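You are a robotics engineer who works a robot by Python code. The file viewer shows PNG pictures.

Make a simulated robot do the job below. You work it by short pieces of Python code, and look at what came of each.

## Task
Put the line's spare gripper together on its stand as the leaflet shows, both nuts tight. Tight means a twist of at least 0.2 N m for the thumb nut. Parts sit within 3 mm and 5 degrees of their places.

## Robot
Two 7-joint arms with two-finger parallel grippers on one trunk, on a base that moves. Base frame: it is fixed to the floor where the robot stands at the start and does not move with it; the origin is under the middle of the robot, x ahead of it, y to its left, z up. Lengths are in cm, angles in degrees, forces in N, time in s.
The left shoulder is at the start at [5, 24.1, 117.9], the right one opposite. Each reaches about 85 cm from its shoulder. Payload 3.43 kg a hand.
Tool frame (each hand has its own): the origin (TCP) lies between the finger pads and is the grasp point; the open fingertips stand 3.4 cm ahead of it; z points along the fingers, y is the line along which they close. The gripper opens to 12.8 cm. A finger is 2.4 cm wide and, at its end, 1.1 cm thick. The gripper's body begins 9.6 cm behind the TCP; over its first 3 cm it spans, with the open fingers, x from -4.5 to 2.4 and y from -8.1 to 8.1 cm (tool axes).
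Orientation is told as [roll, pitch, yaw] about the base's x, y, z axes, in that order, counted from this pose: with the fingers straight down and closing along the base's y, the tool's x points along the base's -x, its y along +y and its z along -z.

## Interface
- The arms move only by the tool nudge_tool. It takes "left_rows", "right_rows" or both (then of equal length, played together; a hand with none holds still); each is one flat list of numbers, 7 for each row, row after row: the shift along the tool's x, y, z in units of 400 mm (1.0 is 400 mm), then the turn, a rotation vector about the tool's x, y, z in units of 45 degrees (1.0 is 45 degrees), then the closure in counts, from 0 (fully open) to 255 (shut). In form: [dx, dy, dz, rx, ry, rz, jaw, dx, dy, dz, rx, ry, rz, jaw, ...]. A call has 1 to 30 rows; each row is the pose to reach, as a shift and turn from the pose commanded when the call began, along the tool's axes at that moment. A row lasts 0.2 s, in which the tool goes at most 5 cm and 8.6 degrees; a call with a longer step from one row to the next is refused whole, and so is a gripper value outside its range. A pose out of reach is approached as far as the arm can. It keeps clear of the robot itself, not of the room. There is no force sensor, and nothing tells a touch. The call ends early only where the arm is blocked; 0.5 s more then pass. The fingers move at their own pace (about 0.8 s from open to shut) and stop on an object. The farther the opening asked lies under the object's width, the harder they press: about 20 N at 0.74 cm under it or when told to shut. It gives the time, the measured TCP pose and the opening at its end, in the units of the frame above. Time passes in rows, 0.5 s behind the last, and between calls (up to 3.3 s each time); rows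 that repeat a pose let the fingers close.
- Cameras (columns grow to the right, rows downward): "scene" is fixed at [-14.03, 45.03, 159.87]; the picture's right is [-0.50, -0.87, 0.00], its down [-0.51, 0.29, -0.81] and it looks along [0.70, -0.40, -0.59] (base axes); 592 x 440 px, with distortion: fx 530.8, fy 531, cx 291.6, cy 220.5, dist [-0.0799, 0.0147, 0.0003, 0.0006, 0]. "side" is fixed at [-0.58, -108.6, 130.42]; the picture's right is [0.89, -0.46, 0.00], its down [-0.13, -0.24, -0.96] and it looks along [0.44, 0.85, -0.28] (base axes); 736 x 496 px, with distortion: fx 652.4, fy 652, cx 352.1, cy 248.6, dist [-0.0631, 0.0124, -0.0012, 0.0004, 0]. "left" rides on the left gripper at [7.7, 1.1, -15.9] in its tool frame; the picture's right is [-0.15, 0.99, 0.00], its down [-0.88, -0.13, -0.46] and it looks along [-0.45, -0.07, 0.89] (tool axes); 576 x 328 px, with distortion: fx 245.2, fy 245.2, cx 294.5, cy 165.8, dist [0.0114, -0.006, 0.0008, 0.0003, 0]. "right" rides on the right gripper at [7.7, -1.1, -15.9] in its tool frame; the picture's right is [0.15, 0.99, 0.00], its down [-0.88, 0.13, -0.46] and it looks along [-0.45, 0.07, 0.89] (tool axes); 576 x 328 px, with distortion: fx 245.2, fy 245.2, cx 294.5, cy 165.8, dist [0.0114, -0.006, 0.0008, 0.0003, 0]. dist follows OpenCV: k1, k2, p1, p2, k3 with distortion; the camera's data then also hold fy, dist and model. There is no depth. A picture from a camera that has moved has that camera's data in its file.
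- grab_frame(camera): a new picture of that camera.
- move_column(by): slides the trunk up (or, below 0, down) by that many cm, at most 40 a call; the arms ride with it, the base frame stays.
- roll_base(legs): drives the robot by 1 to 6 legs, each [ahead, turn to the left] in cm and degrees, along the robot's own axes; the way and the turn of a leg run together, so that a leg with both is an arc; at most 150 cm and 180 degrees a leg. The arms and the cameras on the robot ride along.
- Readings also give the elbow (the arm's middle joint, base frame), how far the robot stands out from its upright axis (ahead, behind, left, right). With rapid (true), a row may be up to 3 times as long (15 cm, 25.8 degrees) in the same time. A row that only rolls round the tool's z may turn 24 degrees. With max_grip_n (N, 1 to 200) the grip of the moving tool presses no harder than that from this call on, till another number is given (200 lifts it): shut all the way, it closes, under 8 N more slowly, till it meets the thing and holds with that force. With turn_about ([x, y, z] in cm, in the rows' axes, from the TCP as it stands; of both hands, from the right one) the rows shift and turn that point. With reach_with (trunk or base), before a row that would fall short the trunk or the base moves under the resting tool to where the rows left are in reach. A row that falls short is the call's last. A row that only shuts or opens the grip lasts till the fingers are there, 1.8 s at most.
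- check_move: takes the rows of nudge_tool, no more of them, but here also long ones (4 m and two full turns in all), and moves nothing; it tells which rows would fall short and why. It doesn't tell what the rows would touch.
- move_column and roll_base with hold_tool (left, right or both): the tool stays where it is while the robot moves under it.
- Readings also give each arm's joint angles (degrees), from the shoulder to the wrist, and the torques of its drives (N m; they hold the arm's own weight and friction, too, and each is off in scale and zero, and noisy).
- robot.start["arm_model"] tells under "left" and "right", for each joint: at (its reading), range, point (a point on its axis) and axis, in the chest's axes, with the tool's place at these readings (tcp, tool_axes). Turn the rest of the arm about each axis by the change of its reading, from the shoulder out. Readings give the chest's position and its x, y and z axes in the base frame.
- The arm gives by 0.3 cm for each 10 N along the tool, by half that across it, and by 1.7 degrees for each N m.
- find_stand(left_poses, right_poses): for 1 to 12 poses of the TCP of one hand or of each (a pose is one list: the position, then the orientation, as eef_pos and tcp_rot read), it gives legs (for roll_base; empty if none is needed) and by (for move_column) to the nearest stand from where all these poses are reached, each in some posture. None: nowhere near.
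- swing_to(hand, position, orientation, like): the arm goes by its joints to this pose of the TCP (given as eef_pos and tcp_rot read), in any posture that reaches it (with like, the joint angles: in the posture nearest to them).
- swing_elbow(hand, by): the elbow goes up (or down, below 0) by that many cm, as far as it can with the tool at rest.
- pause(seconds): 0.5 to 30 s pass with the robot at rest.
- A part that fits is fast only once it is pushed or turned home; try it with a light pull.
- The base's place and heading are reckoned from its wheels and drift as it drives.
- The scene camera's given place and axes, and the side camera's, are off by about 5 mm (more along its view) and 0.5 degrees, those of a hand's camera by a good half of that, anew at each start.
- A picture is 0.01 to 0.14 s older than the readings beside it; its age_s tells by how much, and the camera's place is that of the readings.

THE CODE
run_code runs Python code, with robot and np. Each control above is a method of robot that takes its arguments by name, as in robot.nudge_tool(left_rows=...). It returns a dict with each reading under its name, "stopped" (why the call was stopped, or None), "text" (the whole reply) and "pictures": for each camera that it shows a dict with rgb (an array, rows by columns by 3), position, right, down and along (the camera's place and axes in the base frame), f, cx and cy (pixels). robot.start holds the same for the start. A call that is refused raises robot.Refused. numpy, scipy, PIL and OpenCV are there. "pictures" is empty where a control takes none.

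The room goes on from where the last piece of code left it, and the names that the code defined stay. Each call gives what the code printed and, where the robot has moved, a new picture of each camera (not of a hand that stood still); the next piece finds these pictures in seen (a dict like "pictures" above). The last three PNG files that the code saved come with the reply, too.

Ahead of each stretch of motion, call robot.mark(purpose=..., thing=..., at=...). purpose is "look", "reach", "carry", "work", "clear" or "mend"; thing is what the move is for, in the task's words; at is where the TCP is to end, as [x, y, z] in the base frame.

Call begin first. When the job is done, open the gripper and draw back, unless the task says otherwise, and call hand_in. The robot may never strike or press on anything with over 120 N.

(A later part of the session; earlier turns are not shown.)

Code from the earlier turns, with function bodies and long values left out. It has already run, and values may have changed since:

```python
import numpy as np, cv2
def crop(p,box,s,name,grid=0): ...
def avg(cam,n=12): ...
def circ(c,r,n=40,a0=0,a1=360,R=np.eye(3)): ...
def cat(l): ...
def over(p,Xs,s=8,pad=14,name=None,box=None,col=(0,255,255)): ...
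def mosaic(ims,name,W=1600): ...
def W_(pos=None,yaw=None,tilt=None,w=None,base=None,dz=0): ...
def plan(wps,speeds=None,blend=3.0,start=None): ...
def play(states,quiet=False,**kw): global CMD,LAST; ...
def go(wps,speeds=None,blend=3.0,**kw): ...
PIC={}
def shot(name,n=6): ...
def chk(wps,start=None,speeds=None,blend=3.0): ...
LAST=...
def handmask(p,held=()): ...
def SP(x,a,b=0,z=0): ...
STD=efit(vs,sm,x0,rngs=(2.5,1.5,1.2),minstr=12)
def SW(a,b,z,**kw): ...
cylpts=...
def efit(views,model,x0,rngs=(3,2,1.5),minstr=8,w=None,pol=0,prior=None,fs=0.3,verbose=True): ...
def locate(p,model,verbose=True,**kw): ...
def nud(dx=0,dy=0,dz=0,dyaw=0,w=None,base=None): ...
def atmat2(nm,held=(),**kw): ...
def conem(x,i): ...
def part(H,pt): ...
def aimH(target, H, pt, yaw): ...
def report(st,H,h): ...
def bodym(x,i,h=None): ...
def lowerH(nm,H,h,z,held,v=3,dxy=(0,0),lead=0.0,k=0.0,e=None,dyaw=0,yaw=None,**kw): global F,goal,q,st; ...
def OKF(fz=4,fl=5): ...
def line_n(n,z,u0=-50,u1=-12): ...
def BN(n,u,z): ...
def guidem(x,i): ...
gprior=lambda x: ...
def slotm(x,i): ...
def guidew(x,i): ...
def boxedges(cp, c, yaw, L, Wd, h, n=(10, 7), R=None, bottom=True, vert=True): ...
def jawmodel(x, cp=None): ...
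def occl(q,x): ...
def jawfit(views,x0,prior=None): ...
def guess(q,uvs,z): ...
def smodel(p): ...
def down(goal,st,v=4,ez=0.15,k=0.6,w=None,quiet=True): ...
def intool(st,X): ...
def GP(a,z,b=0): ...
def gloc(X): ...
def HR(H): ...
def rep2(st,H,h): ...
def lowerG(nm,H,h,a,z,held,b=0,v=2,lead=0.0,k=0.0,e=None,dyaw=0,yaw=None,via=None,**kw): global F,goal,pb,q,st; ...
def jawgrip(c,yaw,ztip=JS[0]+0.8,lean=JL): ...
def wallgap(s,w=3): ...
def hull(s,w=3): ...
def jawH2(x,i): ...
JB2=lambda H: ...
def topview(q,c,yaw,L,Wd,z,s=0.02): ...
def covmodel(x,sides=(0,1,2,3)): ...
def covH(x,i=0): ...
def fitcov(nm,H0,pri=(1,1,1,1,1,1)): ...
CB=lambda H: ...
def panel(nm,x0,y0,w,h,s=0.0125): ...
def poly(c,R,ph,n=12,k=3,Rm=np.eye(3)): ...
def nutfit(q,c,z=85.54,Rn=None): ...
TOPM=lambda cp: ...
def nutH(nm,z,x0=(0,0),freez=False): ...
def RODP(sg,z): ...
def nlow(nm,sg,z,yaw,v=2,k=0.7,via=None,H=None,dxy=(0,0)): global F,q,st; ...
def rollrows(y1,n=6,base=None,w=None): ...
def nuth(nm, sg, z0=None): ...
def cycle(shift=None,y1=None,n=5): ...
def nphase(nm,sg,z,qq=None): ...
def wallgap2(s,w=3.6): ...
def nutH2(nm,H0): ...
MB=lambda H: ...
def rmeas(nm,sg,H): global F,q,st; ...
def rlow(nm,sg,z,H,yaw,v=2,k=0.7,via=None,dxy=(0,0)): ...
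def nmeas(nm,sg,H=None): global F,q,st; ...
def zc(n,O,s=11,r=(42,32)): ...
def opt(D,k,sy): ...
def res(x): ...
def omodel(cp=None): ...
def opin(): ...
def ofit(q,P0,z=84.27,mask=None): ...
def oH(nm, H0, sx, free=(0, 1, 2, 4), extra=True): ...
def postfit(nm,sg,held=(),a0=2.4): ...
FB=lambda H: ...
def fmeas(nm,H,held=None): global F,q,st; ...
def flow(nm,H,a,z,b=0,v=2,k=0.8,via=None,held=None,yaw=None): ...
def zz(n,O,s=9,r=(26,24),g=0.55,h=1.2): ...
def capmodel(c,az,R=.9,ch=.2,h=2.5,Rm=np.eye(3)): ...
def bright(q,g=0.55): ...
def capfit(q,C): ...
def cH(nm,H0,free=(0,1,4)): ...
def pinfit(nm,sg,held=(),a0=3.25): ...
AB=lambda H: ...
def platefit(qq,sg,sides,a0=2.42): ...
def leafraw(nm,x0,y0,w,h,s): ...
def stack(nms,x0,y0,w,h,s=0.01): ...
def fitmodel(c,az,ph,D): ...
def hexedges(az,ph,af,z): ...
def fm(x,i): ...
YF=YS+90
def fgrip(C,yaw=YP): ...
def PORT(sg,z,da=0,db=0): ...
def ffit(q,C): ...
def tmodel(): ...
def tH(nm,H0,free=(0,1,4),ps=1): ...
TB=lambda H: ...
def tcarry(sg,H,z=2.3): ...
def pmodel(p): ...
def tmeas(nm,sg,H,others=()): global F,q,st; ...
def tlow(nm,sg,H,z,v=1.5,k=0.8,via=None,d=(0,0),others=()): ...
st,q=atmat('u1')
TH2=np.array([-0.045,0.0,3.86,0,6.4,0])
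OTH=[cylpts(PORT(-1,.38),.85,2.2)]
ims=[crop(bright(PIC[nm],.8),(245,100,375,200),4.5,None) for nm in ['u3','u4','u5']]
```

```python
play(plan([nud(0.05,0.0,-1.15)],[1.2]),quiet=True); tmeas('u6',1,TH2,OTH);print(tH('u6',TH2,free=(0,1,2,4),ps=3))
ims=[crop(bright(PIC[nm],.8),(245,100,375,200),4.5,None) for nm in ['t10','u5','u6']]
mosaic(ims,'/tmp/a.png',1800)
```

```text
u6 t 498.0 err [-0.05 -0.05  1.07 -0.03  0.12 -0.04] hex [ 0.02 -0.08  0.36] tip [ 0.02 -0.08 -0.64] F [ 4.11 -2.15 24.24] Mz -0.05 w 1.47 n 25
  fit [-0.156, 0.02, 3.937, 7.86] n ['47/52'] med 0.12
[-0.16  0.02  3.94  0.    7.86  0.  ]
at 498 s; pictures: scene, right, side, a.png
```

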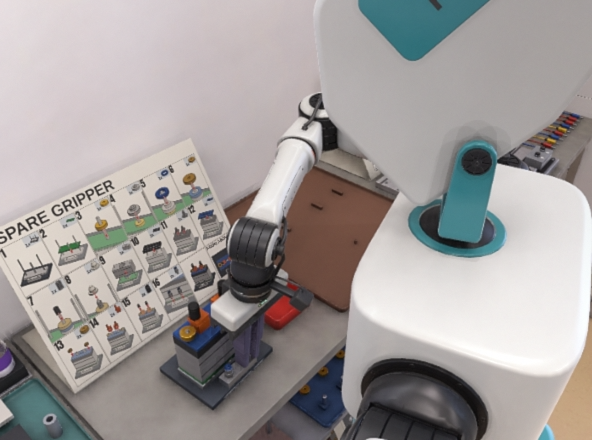

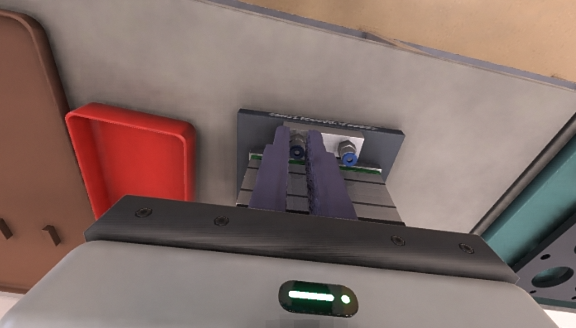

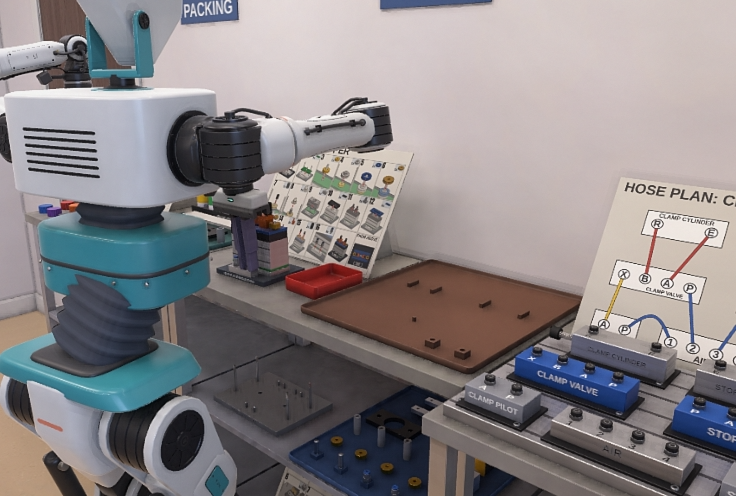

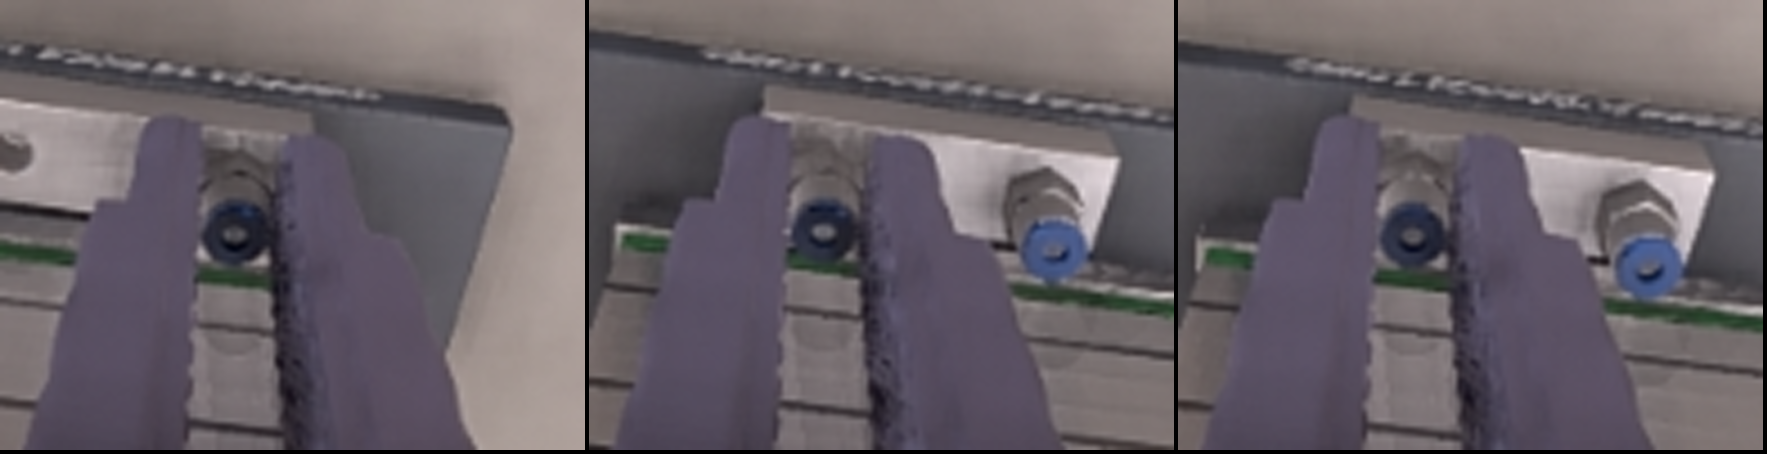

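```python
def toph(q,sg,z0=2.5):
    def m(x,i=0):
        C=PORT(sg,x[1],x[0],0)
        X,Tn=cat([circ([0,0,0],.585,24),circ([0,0,0],.25,10)])
        return X+C,Tn
    q=dict(q);q['mask']=np.zeros((328,576),bool)
    x=efit([q],m,[0,z0],rngs=(2.5,1.5,1.2),w=(1,1,1),minstr=3);return x,over(bright(q,.7),m(x)[0],s=14,pad=8)
a,ia=toph(q,1);b,ib=toph(q,-1);print(a,b);mosaic([ia,ib],'/tmp/a.png')
```

```text
fit [0.009, 2.526] n ['27/34'] med 0.19
  fit [0.051, 2.363] n ['22/34'] med 0.29
[0.01 2.53] [0.05 2.36]
at 498 s; pictures: a.png
```

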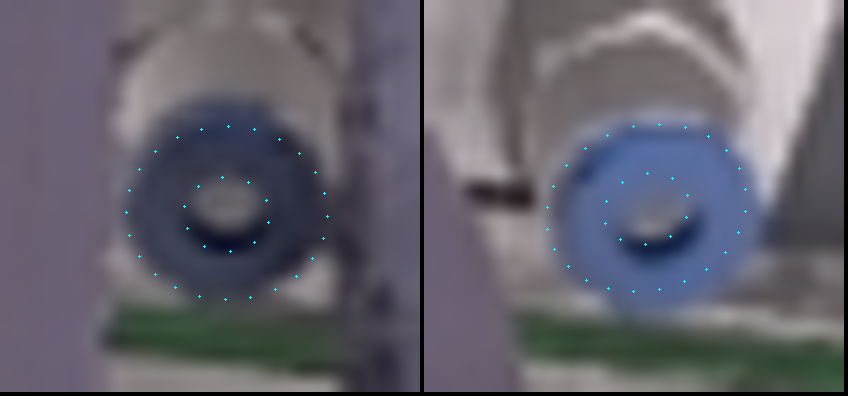

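```python
play(plan([nud(-0.03,0.01,1.28)],[2.5]),quiet=True); tmeas('u7',1,TH2,OTH);print(tH('u7',TH2,free=(0,1,2,4),ps=3));print(toph(q,1)[0])
ims=[crop(bright(PIC[nm],.8),(245,100,375,200),4.5,None) for nm in ['u6','u7']]
mosaic(ims,'/tmp/a.png',1800)
```

```text
u7 t 499.2 err [-0.02 -0.07 -0.19  0.04 -0.17  0.35] hex [ 0.03 -0.08  0.38] tip [ 0.03 -0.09 -0.62] F [-0.48 -0.13 -7.34] Mz 0.06 w 1.47 n 25
  fit [-0.191, 0.019, 4.009, 7.77] n ['46/52'] med 0.16
[-0.19  0.02  4.01  0.    7.77  0.  ]
  fit [0.019, 2.561] n ['24/34'] med 0.22
[0.02 2.56]
at 499 s; pictures: scene, side, a.png
```

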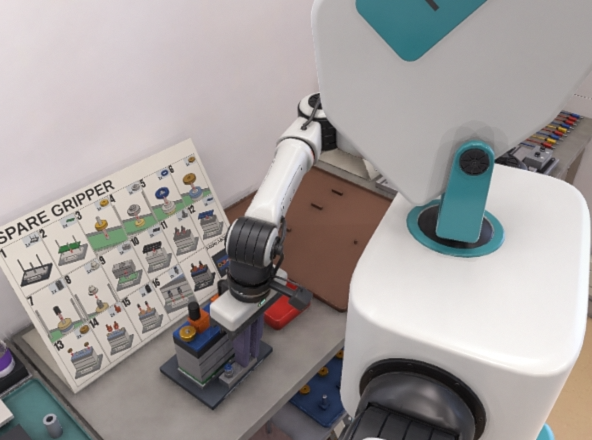

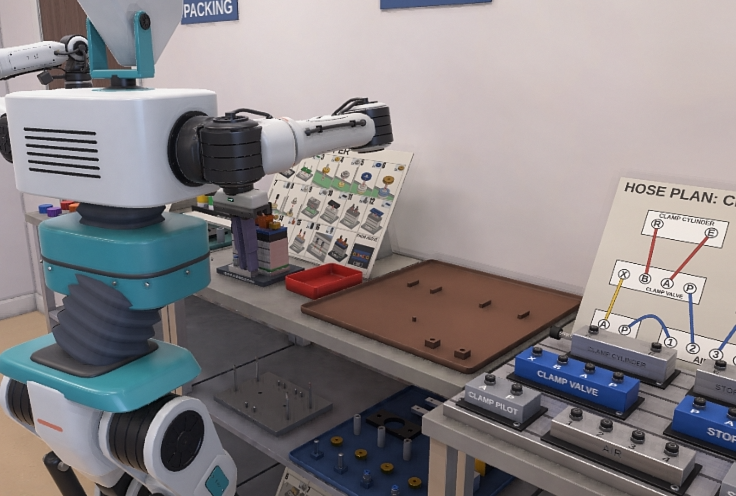

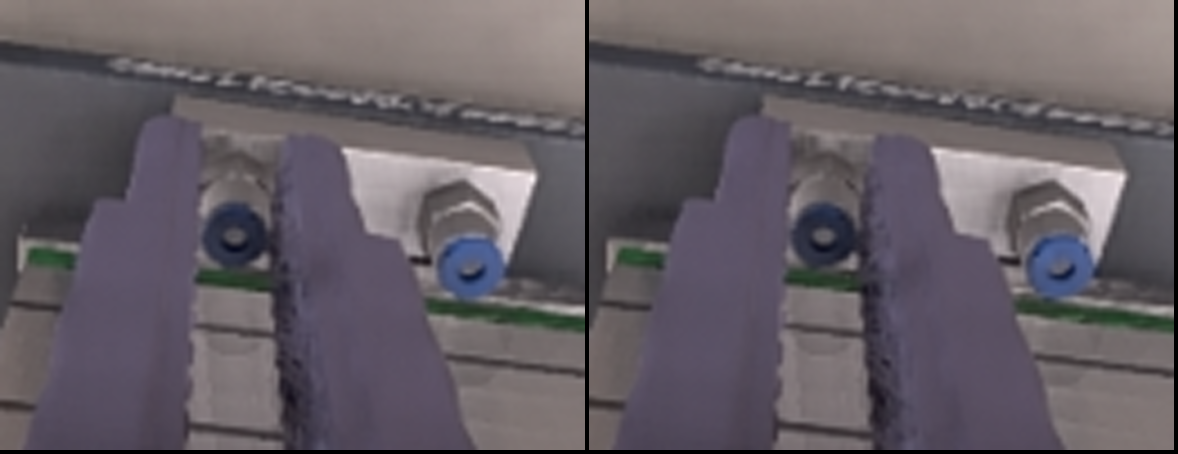

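```python
s0=W_(w=2.9,dz=0.15)
e=SW(17,-2.5,113,base=W_(base=s0,w=9.0))
wp=[W_(base=s0,dz=3.6),SW(8,-7,100,base=W_(base=s0,w=4)),e]
print(e);t=chk(wp,blend=[1.0,4]);print(t)
if t.startswith('every'):
    robot.mark(purpose='clear',thing='second fitting',at=[float(v) for v in e[:3]])
    play(s0,quiet=True);print(LAST['right_gripper_width'])
    go(wp,[8,18,20],blend=[1.0,4])
    p=shot('fin');crop(bright(p,.85),(200,0,576,240),4,'/tmp/a.png')
    sc=avg('scene',8);sd=avg('side',8)
    mosaic([crop(sc,(150,265,285,415),6,None),crop(sd,(205,185,320,295),8,None)],'/tmp/b.png',1800)
```

```text
[ 49.49   8.57 113.    22.59   2.46  -5.91   9.  ]
every row is in reach
2.98
t=503.1 rows=11 cmd [ 49.49   8.57 113.    22.59   2.46  -5.91   9.  ] err [-0.15 -0.12 -0.07 -0.06 -0.17 -0.26] w 9.03 q [115.9, 45.0, -80.7, 119.3, -66.7, 104.1, -90.7] tau [14.16, -2.83, 4.02, -1.67, -0.21, -0.07, 0.08]
at 503 s; pictures: scene, right, side, a.png, b.png
```

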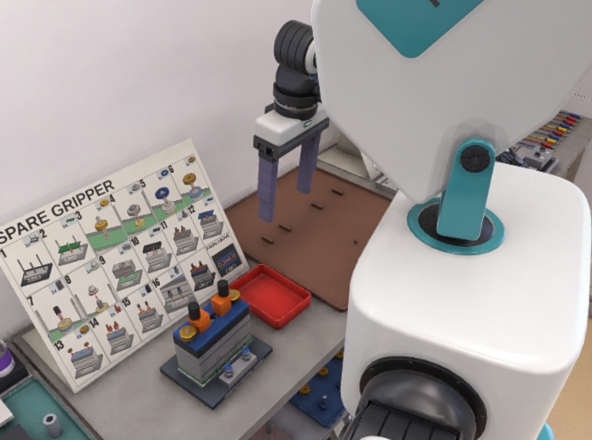

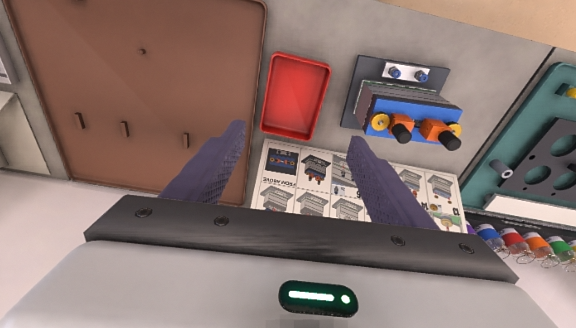

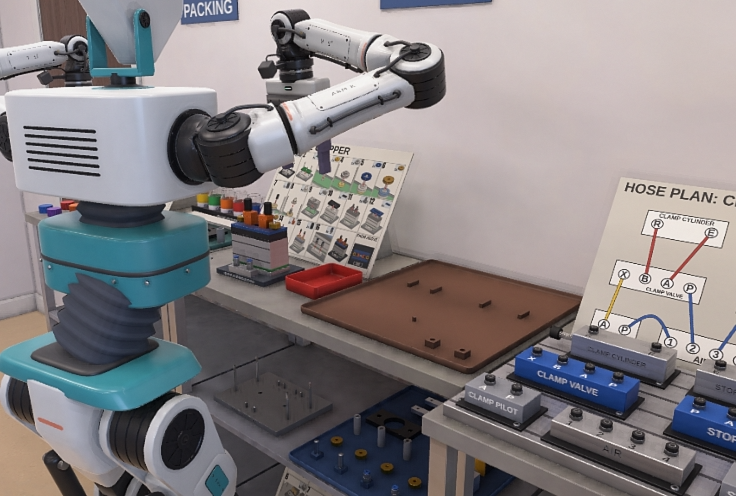

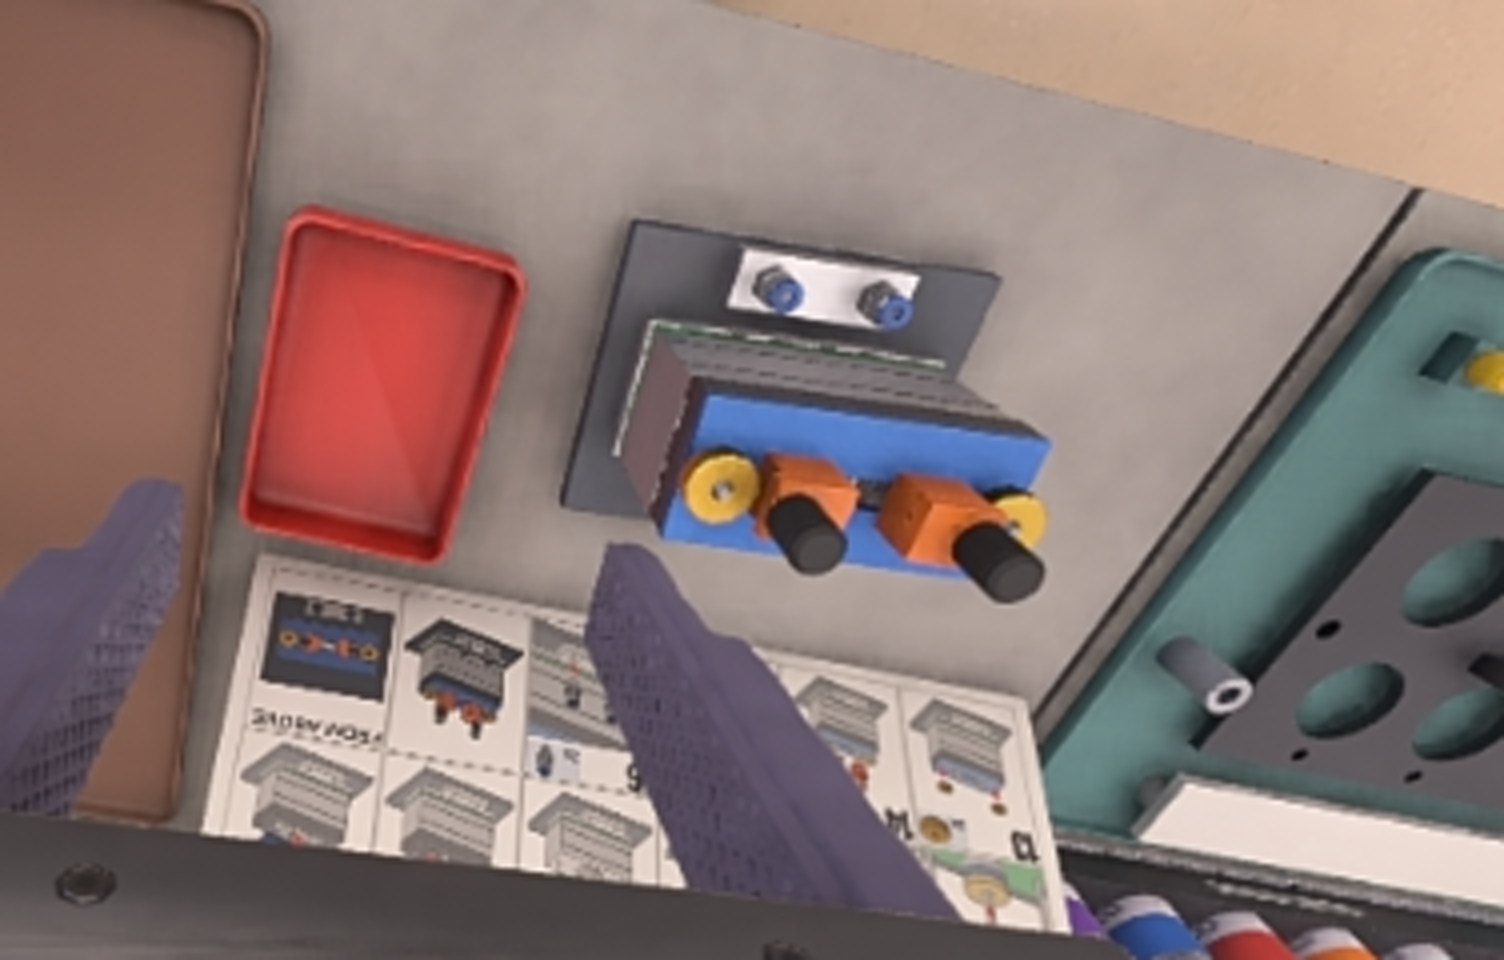

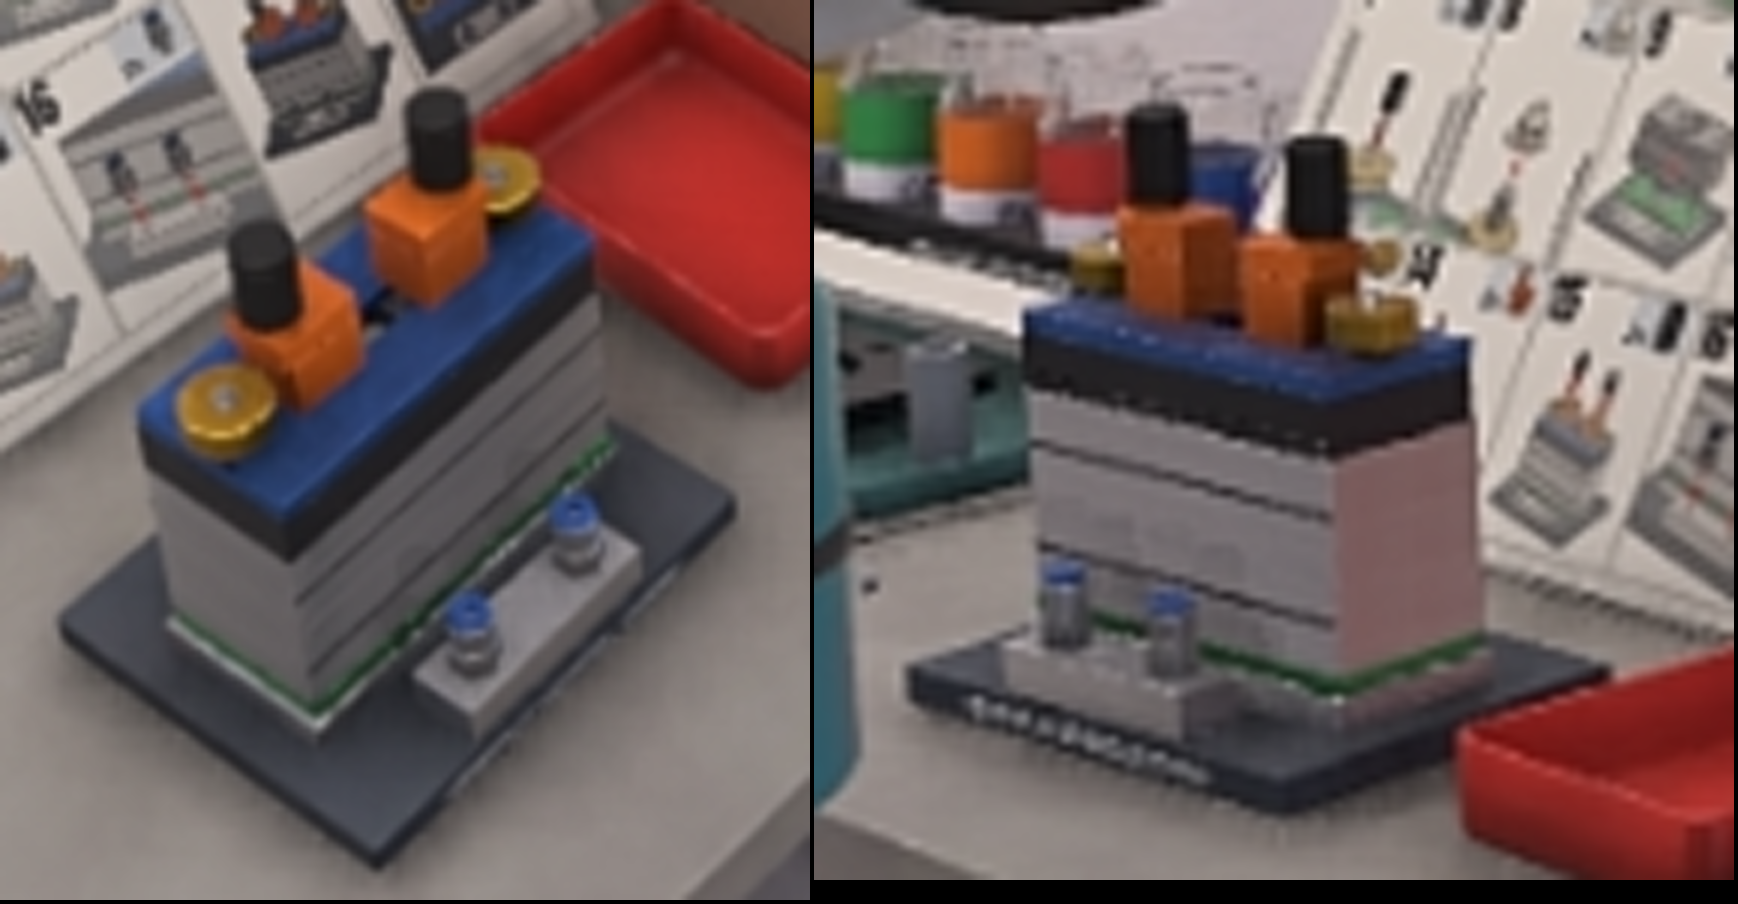

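```python
p=avg('right',12)
c=crop(bright(p,1.0),(258,135,340,195),12,None)[::-1,::-1].copy()
c2=crop(bright(p,.85),(335,50,470,155),6,None)[::-1,::-1].copy()
mosaic([c,c2],'/tmp/a.png',1850)
s0=robot.start['pictures']
mosaic([s0['side']['rgb'],np.asarray(sd['rgb'],np.uint8),s0['scene']['rgb'],np.asarray(sc['rgb'],np.uint8)],'/tmp/b.png',1500)
pp=PIC['fin'];pp['mask']=handmask(pp,());st,q=locate(pp,pmodel(pp),verbose=False,minstr=6)
X=[PORT(sg,2.5)+circ([0,0,0],.585,16)[0] for sg in(-1,1)]+[SP(STD,a,0,14.45)+circ([0,0,0],.7,16)[0] for a in(-3.2,3.2)]
over(bright(q,.85),X,s=9,pad=14,name='/tmp/c.png');
```

```text
at 503 s; pictures: a.png, b.png, c.png
```

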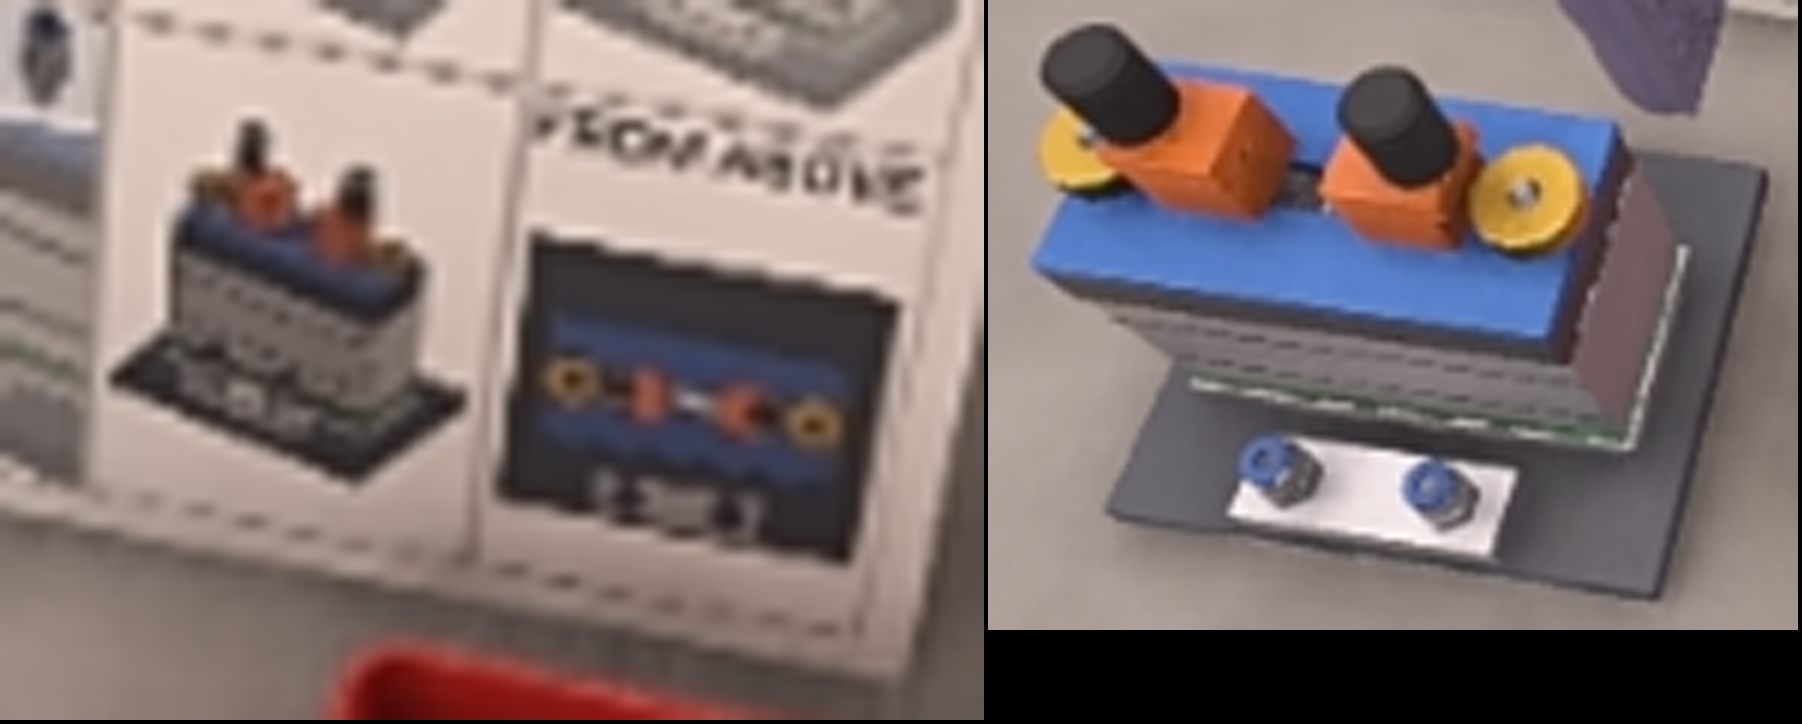

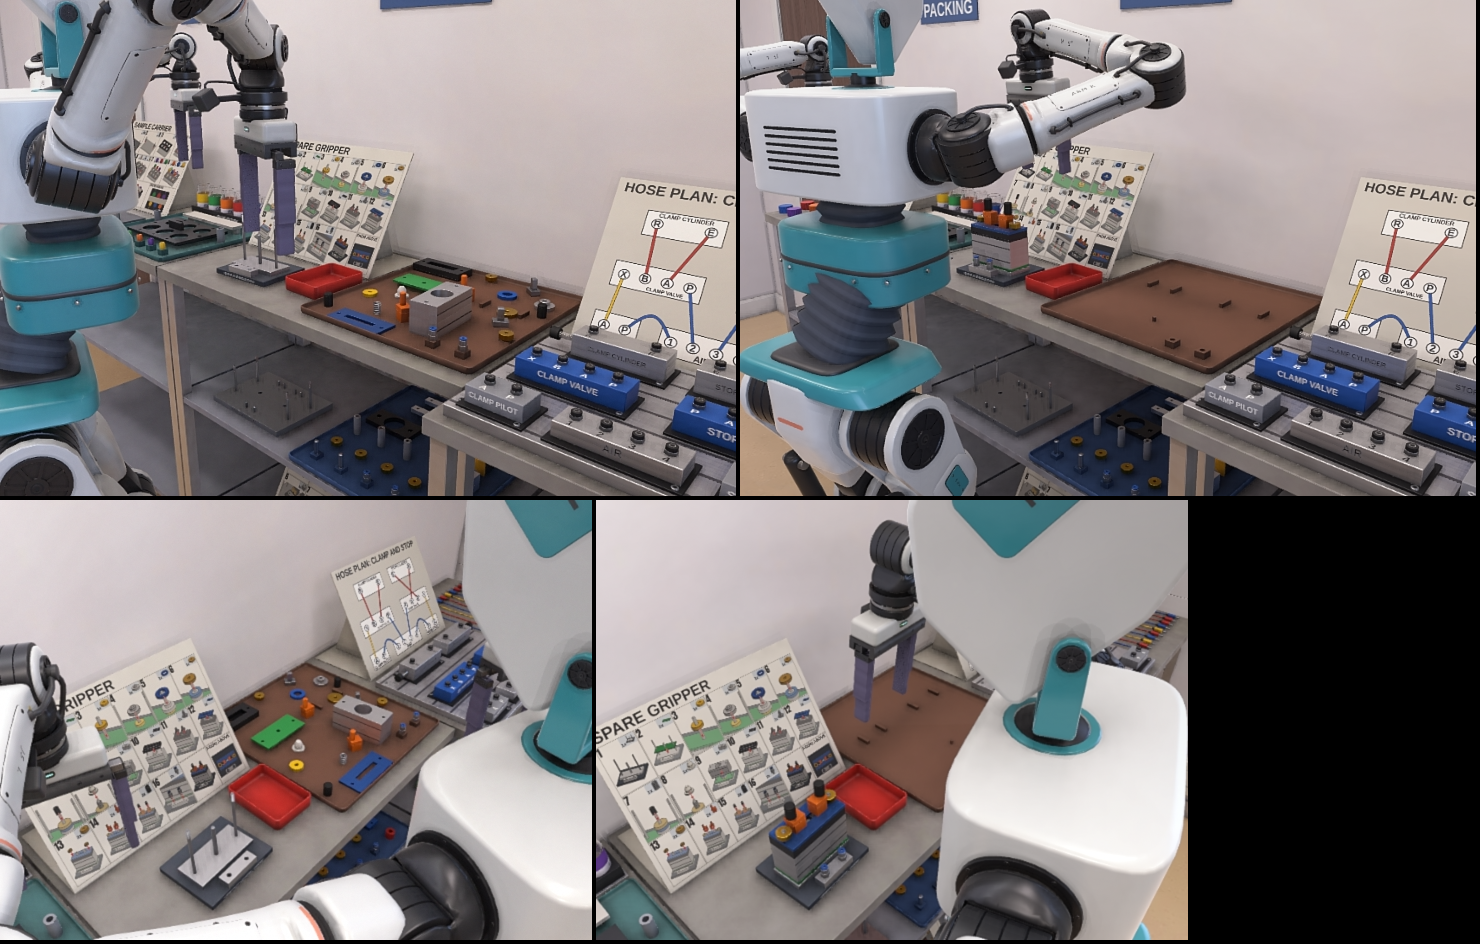

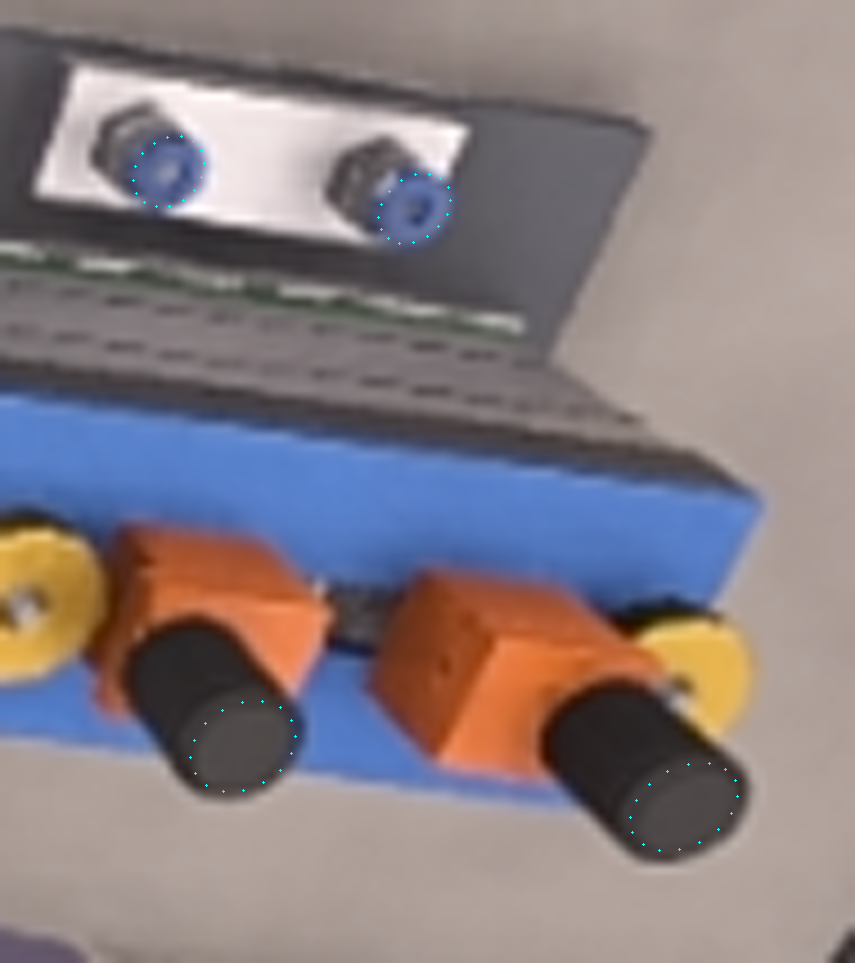

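Request:
hand_in()

```text
Handed in.
```

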